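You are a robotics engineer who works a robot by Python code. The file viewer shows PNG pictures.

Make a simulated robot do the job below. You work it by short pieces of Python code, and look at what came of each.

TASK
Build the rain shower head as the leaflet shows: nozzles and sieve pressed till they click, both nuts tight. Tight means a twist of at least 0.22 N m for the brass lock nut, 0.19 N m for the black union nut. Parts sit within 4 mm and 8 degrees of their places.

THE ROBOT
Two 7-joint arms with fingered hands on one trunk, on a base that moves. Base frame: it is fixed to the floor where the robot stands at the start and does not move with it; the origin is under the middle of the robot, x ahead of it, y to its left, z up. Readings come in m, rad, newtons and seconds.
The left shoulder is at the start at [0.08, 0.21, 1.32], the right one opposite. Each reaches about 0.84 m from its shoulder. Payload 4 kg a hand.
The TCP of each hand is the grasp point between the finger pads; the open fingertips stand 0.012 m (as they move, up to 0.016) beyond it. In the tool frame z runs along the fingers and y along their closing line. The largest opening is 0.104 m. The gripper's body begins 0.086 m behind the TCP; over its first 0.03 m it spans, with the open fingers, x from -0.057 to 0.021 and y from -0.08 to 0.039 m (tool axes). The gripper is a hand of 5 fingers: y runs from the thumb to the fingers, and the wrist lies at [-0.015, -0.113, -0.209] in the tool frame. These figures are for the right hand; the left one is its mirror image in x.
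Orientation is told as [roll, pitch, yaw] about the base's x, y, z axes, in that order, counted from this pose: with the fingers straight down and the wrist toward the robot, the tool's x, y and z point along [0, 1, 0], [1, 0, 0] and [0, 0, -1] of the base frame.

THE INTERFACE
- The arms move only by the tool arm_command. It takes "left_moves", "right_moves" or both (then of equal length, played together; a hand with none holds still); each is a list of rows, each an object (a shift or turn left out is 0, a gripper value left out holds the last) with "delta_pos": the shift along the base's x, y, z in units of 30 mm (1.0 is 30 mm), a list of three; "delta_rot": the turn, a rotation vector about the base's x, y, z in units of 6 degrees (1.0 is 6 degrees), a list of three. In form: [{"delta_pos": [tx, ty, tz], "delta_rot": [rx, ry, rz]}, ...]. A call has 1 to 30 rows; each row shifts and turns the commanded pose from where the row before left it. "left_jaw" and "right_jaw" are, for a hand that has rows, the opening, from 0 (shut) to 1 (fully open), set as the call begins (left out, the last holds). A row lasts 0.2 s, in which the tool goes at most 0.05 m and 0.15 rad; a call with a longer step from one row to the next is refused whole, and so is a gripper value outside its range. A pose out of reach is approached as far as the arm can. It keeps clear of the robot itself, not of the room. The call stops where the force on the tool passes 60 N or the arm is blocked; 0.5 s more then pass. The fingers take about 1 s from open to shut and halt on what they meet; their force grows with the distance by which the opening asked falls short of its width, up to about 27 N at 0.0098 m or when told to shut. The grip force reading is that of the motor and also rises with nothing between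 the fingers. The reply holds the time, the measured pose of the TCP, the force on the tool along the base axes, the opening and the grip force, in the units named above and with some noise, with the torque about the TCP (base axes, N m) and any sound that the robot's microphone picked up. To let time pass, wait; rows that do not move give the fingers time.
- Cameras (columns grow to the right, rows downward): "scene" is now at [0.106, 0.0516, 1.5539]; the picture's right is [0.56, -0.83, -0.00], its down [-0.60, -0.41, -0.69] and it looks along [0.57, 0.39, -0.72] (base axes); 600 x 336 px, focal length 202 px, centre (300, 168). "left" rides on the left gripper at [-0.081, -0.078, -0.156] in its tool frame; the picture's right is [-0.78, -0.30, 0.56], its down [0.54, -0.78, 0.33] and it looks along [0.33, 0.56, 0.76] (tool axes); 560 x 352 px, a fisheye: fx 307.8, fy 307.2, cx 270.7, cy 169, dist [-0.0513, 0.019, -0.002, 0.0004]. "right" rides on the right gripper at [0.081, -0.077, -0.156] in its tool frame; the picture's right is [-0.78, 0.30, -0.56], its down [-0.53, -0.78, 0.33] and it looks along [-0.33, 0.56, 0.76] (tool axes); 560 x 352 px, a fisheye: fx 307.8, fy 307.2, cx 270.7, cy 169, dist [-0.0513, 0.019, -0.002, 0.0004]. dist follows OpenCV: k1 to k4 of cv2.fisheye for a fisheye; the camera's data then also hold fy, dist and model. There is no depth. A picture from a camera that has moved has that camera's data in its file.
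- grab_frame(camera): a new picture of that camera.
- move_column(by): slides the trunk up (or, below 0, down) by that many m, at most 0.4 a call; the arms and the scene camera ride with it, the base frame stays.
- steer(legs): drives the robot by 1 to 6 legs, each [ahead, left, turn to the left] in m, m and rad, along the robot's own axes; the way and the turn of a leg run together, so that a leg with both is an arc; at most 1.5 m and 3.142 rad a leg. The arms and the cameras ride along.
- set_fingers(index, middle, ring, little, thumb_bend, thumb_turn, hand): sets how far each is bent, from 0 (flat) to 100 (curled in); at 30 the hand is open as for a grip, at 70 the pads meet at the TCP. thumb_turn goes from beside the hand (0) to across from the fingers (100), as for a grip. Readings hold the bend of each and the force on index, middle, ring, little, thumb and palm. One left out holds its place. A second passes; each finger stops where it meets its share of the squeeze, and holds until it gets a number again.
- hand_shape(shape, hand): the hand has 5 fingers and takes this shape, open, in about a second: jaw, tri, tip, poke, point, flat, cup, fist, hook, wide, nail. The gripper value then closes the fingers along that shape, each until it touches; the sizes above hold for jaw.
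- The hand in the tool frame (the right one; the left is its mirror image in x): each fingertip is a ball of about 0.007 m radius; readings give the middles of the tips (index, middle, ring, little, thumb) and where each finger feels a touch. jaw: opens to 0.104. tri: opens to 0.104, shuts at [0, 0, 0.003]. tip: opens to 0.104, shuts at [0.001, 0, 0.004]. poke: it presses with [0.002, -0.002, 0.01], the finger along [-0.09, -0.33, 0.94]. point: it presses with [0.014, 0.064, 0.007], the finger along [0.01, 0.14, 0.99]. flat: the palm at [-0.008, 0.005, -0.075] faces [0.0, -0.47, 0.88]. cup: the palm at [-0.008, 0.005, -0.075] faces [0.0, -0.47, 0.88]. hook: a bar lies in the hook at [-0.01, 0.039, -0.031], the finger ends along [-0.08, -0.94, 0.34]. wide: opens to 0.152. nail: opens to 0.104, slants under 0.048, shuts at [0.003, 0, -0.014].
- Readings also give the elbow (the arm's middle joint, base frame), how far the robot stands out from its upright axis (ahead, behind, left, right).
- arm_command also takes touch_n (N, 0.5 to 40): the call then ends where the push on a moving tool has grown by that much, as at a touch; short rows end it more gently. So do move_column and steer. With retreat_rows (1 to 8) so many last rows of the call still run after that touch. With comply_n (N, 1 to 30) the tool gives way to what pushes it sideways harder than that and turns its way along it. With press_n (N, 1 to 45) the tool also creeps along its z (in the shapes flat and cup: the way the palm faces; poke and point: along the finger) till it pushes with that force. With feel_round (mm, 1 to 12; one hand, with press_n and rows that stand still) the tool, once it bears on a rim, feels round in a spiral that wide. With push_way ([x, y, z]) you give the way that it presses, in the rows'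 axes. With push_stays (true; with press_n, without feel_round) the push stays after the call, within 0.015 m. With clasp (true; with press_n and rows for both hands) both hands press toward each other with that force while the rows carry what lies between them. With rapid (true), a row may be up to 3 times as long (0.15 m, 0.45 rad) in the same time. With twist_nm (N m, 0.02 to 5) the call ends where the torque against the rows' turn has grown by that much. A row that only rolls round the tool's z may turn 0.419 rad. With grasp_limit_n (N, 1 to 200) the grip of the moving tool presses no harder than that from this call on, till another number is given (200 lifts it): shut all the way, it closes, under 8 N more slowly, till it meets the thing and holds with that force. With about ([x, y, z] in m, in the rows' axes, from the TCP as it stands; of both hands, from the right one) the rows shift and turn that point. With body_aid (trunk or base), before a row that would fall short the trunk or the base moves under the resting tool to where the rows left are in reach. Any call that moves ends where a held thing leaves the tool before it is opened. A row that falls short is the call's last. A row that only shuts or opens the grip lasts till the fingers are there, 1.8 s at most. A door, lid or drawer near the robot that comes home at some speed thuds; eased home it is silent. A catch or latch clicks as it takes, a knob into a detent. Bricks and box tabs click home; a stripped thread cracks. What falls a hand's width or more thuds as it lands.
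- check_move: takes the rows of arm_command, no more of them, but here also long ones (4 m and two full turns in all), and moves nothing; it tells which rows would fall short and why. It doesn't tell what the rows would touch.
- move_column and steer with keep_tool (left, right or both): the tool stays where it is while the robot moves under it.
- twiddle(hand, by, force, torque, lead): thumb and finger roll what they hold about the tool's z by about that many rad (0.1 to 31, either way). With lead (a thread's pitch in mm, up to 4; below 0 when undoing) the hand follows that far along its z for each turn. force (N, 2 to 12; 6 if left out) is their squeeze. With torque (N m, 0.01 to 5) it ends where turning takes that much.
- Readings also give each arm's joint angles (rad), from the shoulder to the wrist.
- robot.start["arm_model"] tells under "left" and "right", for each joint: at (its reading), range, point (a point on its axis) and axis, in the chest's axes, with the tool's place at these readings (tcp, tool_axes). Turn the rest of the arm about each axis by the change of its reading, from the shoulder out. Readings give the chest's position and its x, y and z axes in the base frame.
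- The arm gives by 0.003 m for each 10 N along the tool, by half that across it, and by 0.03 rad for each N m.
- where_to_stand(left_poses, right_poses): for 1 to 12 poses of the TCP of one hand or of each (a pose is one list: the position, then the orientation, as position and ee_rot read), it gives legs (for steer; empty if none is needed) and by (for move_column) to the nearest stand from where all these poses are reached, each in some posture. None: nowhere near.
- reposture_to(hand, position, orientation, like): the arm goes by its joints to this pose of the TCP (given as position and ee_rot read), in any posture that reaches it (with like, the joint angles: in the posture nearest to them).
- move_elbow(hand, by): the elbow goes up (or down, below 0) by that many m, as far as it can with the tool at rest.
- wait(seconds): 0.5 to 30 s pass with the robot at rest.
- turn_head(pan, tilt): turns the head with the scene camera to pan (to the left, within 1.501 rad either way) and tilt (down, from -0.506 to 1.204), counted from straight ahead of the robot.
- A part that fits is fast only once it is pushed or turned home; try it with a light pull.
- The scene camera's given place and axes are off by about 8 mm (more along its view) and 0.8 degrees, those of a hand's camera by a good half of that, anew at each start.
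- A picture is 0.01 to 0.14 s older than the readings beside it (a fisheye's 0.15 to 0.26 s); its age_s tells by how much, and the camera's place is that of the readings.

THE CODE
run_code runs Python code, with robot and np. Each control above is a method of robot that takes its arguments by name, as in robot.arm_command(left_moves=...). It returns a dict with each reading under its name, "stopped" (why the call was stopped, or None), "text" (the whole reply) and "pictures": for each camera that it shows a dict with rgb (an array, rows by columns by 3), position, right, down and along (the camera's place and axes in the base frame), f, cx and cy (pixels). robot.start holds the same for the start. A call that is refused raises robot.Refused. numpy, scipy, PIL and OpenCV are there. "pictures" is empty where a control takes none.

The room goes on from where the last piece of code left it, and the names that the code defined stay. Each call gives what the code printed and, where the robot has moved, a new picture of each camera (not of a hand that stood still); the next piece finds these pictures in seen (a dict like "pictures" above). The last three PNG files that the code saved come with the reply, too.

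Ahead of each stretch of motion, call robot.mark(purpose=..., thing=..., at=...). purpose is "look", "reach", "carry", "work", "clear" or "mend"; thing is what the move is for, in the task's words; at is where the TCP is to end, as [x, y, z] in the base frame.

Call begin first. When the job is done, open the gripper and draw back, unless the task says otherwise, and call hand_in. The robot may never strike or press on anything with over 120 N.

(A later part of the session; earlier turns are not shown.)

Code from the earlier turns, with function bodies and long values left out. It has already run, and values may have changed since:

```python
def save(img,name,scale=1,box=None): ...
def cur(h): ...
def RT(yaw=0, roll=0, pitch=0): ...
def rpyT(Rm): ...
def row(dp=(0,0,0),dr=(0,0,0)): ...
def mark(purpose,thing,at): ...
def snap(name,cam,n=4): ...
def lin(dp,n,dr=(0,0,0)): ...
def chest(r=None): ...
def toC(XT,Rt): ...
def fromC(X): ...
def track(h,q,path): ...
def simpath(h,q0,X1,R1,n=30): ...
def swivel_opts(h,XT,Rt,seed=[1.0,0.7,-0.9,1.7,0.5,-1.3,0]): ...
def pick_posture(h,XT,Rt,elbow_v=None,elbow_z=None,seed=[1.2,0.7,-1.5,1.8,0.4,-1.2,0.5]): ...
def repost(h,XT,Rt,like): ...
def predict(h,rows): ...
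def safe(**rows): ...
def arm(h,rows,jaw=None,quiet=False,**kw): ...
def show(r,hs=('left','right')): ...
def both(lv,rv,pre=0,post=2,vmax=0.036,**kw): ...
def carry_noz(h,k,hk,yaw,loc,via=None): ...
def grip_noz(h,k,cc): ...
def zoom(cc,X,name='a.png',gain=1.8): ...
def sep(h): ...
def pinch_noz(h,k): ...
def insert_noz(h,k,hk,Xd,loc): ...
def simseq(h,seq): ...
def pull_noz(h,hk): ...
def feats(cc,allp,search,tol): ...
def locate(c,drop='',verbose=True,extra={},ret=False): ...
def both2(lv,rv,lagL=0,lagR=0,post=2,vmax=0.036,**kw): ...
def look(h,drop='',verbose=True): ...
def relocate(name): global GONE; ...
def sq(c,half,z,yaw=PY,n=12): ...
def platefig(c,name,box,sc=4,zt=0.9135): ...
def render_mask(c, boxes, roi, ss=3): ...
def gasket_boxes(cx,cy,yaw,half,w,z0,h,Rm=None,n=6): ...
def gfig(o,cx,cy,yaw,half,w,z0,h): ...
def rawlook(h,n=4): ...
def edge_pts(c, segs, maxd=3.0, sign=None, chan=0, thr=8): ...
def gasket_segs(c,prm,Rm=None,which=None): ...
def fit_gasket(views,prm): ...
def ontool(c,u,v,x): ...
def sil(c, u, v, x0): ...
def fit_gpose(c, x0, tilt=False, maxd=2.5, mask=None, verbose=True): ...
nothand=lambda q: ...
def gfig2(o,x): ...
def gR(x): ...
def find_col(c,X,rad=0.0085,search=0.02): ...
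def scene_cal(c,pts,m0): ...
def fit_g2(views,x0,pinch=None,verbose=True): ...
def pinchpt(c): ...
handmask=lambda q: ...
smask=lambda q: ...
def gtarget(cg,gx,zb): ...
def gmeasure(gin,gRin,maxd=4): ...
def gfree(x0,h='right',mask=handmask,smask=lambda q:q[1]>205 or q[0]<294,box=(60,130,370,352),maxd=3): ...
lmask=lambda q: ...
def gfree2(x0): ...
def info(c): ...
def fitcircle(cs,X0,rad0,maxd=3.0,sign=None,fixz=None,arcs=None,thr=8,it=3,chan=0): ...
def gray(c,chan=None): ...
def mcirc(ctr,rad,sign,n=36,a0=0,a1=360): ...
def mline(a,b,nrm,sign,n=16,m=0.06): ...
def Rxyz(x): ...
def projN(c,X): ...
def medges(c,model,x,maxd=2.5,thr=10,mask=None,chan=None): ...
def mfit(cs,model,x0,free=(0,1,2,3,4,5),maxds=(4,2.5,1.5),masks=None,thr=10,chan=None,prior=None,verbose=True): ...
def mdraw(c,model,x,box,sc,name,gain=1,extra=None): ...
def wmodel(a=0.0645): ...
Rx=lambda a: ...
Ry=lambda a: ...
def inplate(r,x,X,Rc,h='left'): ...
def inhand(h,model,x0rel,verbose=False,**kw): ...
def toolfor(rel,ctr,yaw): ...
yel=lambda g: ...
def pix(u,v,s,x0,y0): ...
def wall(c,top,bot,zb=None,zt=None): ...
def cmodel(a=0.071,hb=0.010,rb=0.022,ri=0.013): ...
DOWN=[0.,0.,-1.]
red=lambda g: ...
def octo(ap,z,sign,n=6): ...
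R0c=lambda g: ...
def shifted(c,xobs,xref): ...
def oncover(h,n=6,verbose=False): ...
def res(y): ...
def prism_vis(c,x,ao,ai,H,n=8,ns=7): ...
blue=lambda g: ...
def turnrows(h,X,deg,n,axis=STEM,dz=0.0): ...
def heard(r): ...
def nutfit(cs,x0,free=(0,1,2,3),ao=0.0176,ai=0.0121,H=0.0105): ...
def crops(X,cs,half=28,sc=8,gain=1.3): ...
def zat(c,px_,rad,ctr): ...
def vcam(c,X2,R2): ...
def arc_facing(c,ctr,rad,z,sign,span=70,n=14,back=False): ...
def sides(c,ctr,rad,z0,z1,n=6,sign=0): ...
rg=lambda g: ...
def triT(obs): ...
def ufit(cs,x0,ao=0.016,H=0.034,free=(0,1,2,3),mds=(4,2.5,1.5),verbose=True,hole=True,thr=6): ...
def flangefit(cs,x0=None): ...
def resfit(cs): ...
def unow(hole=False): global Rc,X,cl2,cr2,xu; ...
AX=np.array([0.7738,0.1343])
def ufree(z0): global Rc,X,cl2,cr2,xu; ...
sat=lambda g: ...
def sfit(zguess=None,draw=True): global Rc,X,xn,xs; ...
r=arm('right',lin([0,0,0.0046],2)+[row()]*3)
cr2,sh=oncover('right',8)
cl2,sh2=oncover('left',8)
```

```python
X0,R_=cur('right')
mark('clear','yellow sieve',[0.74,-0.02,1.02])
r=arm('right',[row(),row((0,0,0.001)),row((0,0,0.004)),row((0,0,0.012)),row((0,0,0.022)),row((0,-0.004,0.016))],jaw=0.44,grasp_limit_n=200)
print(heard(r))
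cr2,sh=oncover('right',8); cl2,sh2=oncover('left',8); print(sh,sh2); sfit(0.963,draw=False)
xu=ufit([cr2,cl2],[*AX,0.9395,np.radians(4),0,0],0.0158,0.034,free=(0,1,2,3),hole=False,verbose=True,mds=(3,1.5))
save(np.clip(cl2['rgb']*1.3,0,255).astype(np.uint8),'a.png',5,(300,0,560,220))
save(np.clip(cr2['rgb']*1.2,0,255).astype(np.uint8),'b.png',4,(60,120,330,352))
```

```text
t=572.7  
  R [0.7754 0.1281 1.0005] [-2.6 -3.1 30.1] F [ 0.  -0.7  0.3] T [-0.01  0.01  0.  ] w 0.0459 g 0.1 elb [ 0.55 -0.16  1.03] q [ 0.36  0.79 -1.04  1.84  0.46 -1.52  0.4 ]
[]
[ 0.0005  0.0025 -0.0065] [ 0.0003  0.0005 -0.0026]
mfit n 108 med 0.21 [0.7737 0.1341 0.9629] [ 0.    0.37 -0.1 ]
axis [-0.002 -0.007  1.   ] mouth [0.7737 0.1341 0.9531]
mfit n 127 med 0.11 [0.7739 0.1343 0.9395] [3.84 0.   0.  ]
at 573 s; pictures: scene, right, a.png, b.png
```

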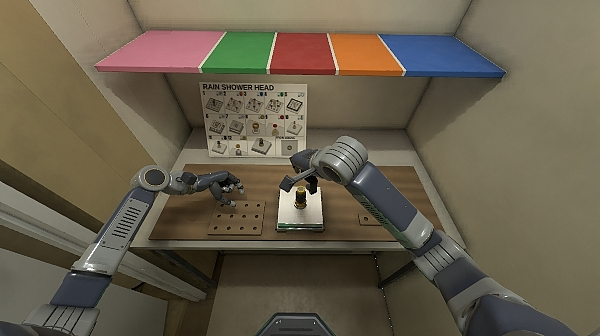

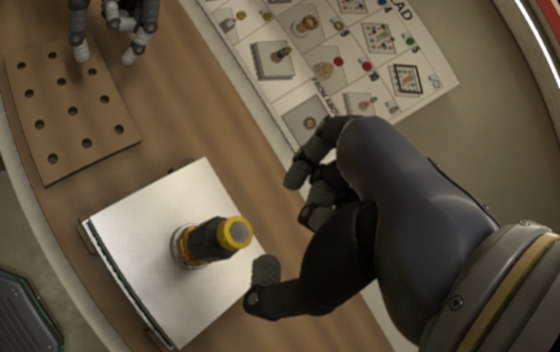

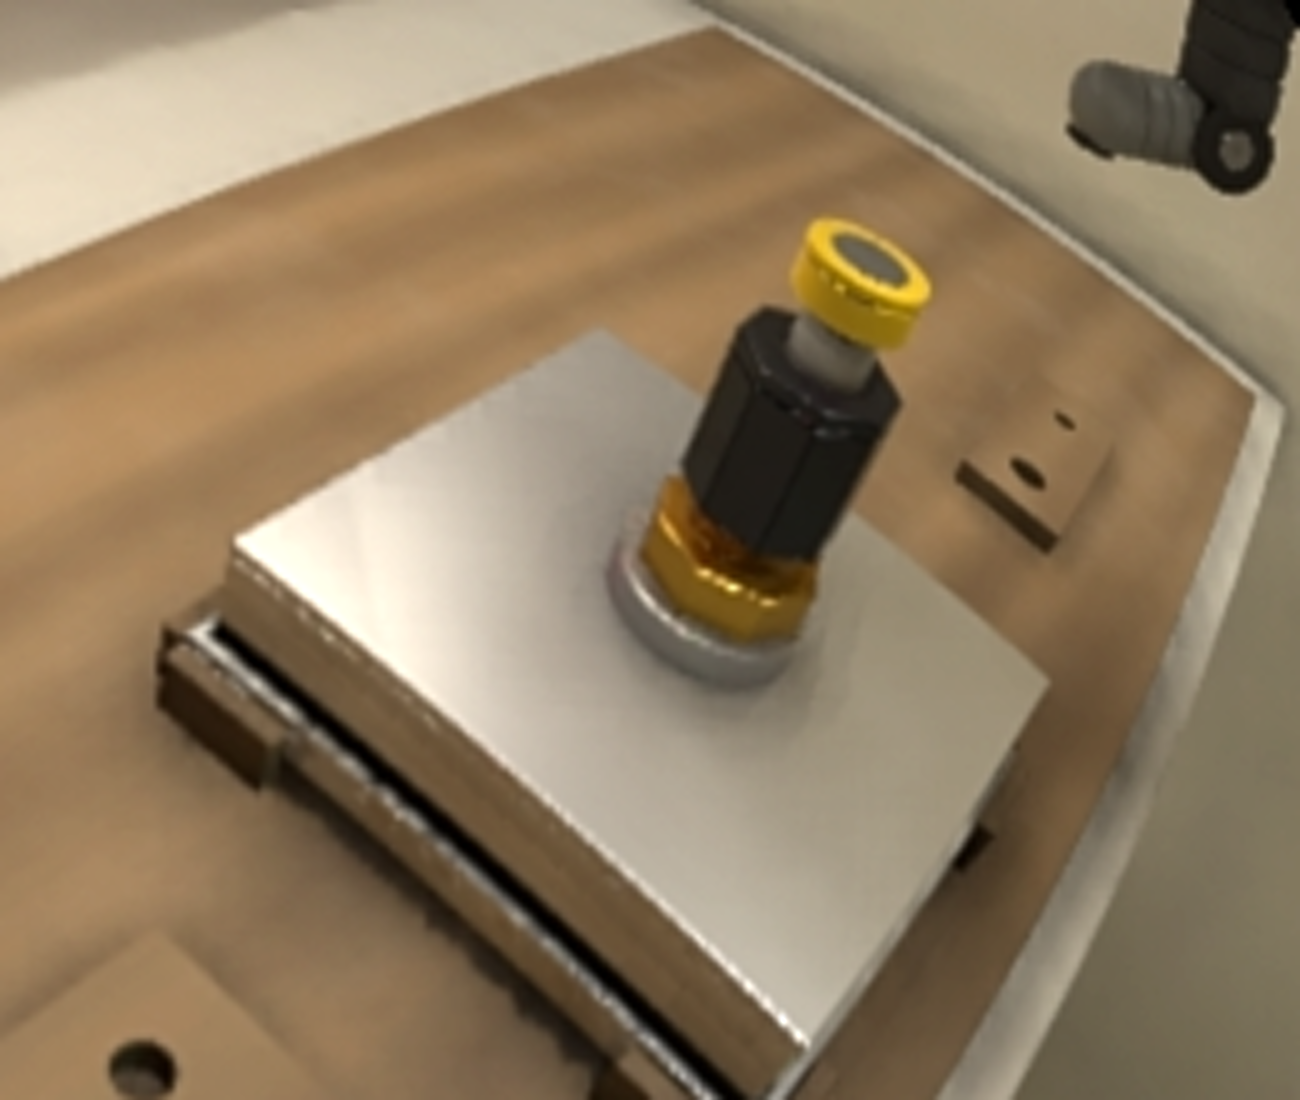

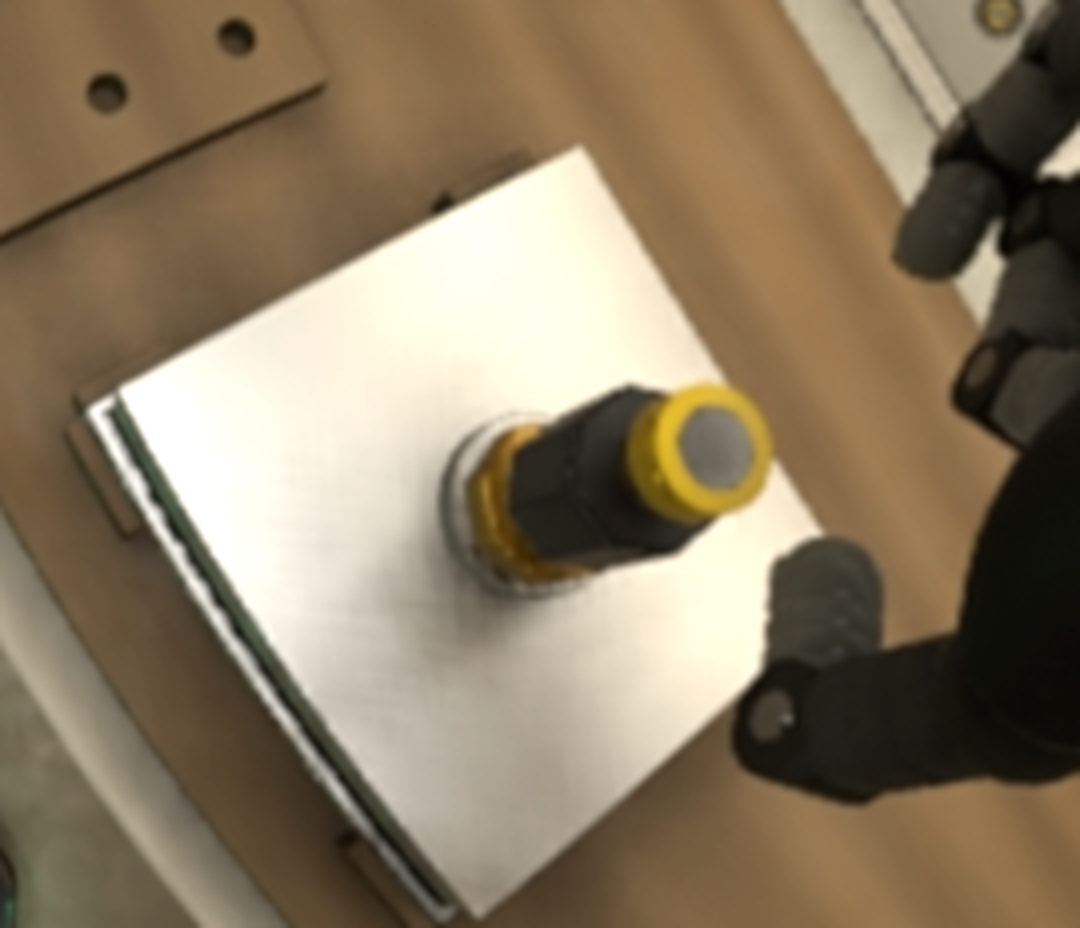

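```python
RV=[([0.76,0.05,1.02],RT(25)),([0.745,-0.04,1.02],RT(15))]
LV_=[([0.765,0.375,0.985],RT(-18,-28))]
print(rpyT(cur('left')[1]))
simseq('right',RV); simseq('left',LV_)
```

```text
[-34.8358   0.1719 -19.7097]
[0.76 0.05 1.02] 25 margin 0.35 [ 0.56  0.78 -0.96  1.95  0.59 -1.65  0.32] [ 0.53 -0.19  1.03]
[ 0.745 -0.04   1.02 ] 15 margin 0.29 [ 0.82  0.68 -0.93  2.06  0.58 -1.72  0.24] [ 0.48 -0.21  1.01]
[0.765 0.375 0.985] -18 margin 0.60 [ 1.27  0.89 -1.24  1.66  1.39 -1.27  0.02] [0.42 0.58 1.06]
at 573 s; pictures: none, as the robot has not moved
```

```python
RV=[([0.765,0.05,1.018],RT(25)),([0.755,-0.03,1.01],RT(15))]
mark('clear','rain shower head',RV[-1][0])
r=both2(LV_,RV,post=2,left_jaw=1.0,right_jaw=1.0)
cs=snap('S22','scene'); save(cs['rgb'],'a.png',4,(130,70,470,260))
cr=rawlook('right',8); save(cr['rgb'],'b.png',2)
cl=rawlook('left',8); save(cl['rgb'],'c.png',2)
```

```text
t=574.9  
  L [0.7643 0.3738 0.9832] [-28.   -0.1 -18.2] F [-0.3  0.7 -0.3] T [-0.    0.02  0.  ] w 0.0939 g 0.1 elb [0.42 0.58 1.06] q [ 1.28  0.88 -1.24  1.68  1.38 -1.28  0.02]
  R [ 0.7555 -0.0287  1.0071] [ 0.  -0.1 15.1] F [-0.9 -0.   0.7] T [-0.01  0.   -0.01] w 0.0984 g 0.0 elb [ 0.48 -0.21  1.01] q [ 0.81  0.67 -0.98  2.03  0.55 -1.67  0.26]
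at 577 s; pictures: scene, right, left, a.png, b.png, c.png
```

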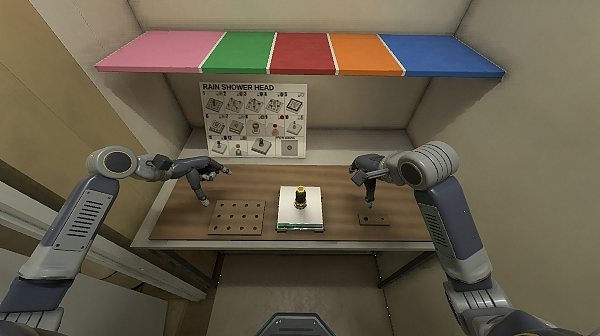

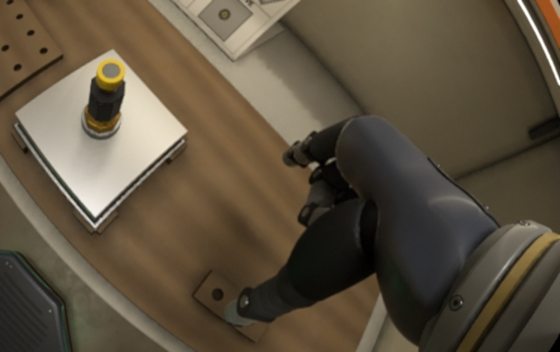

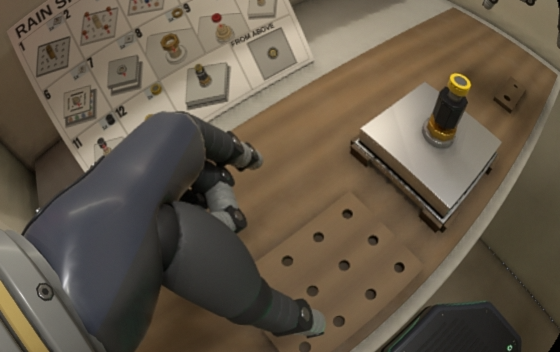

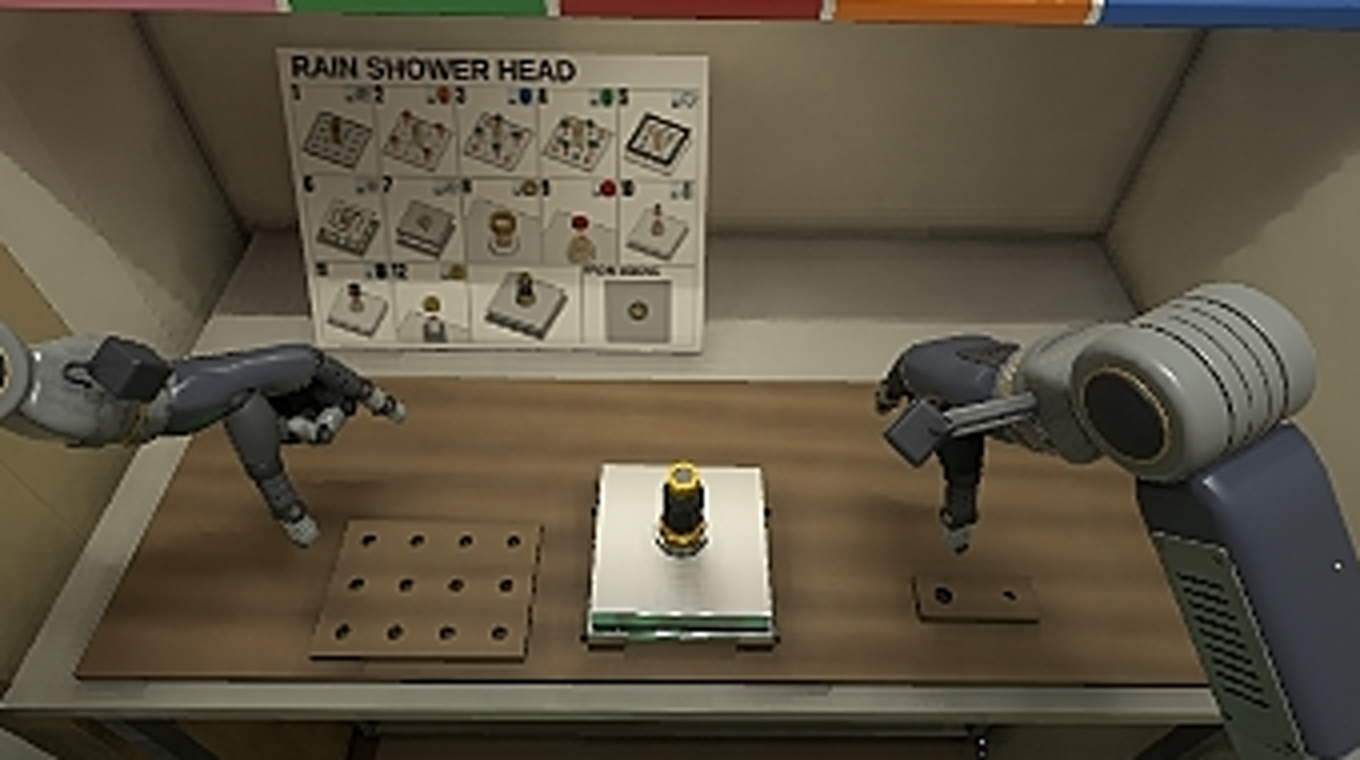

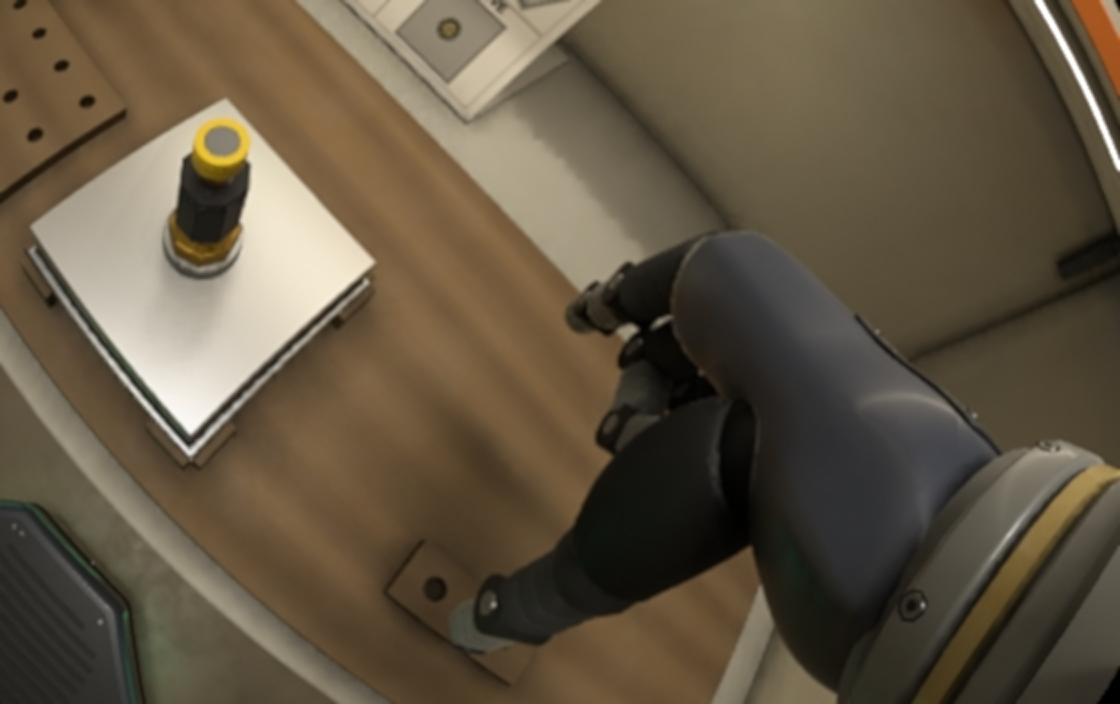

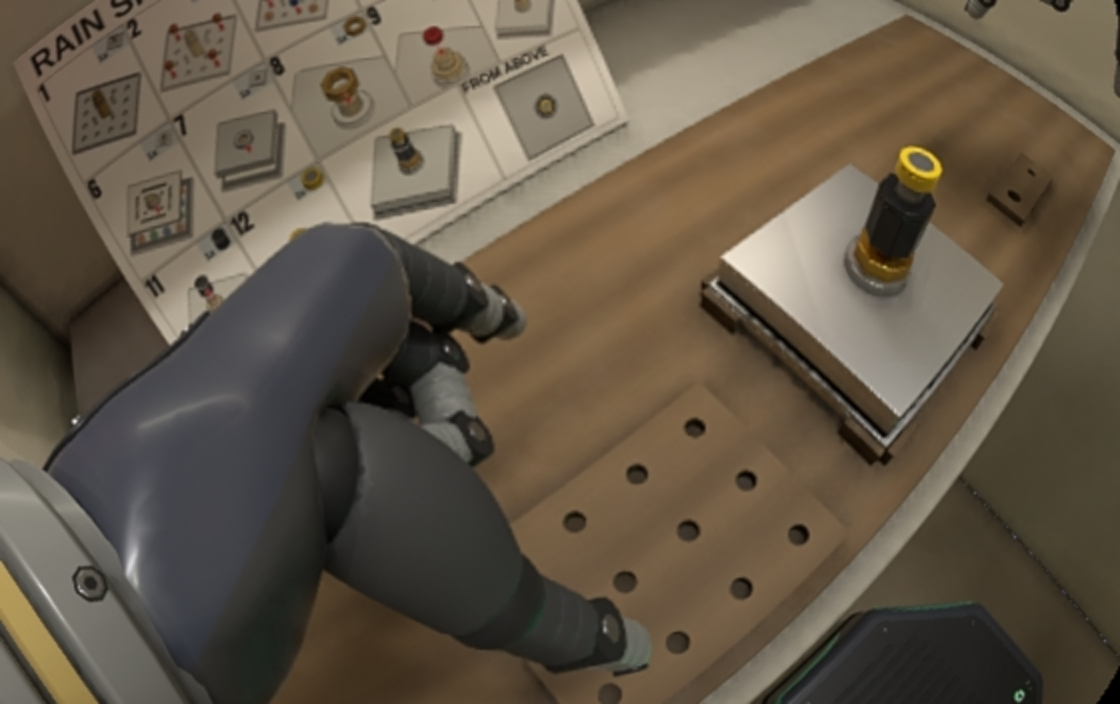

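Request:
hand_in()

```text
Handed in.
```

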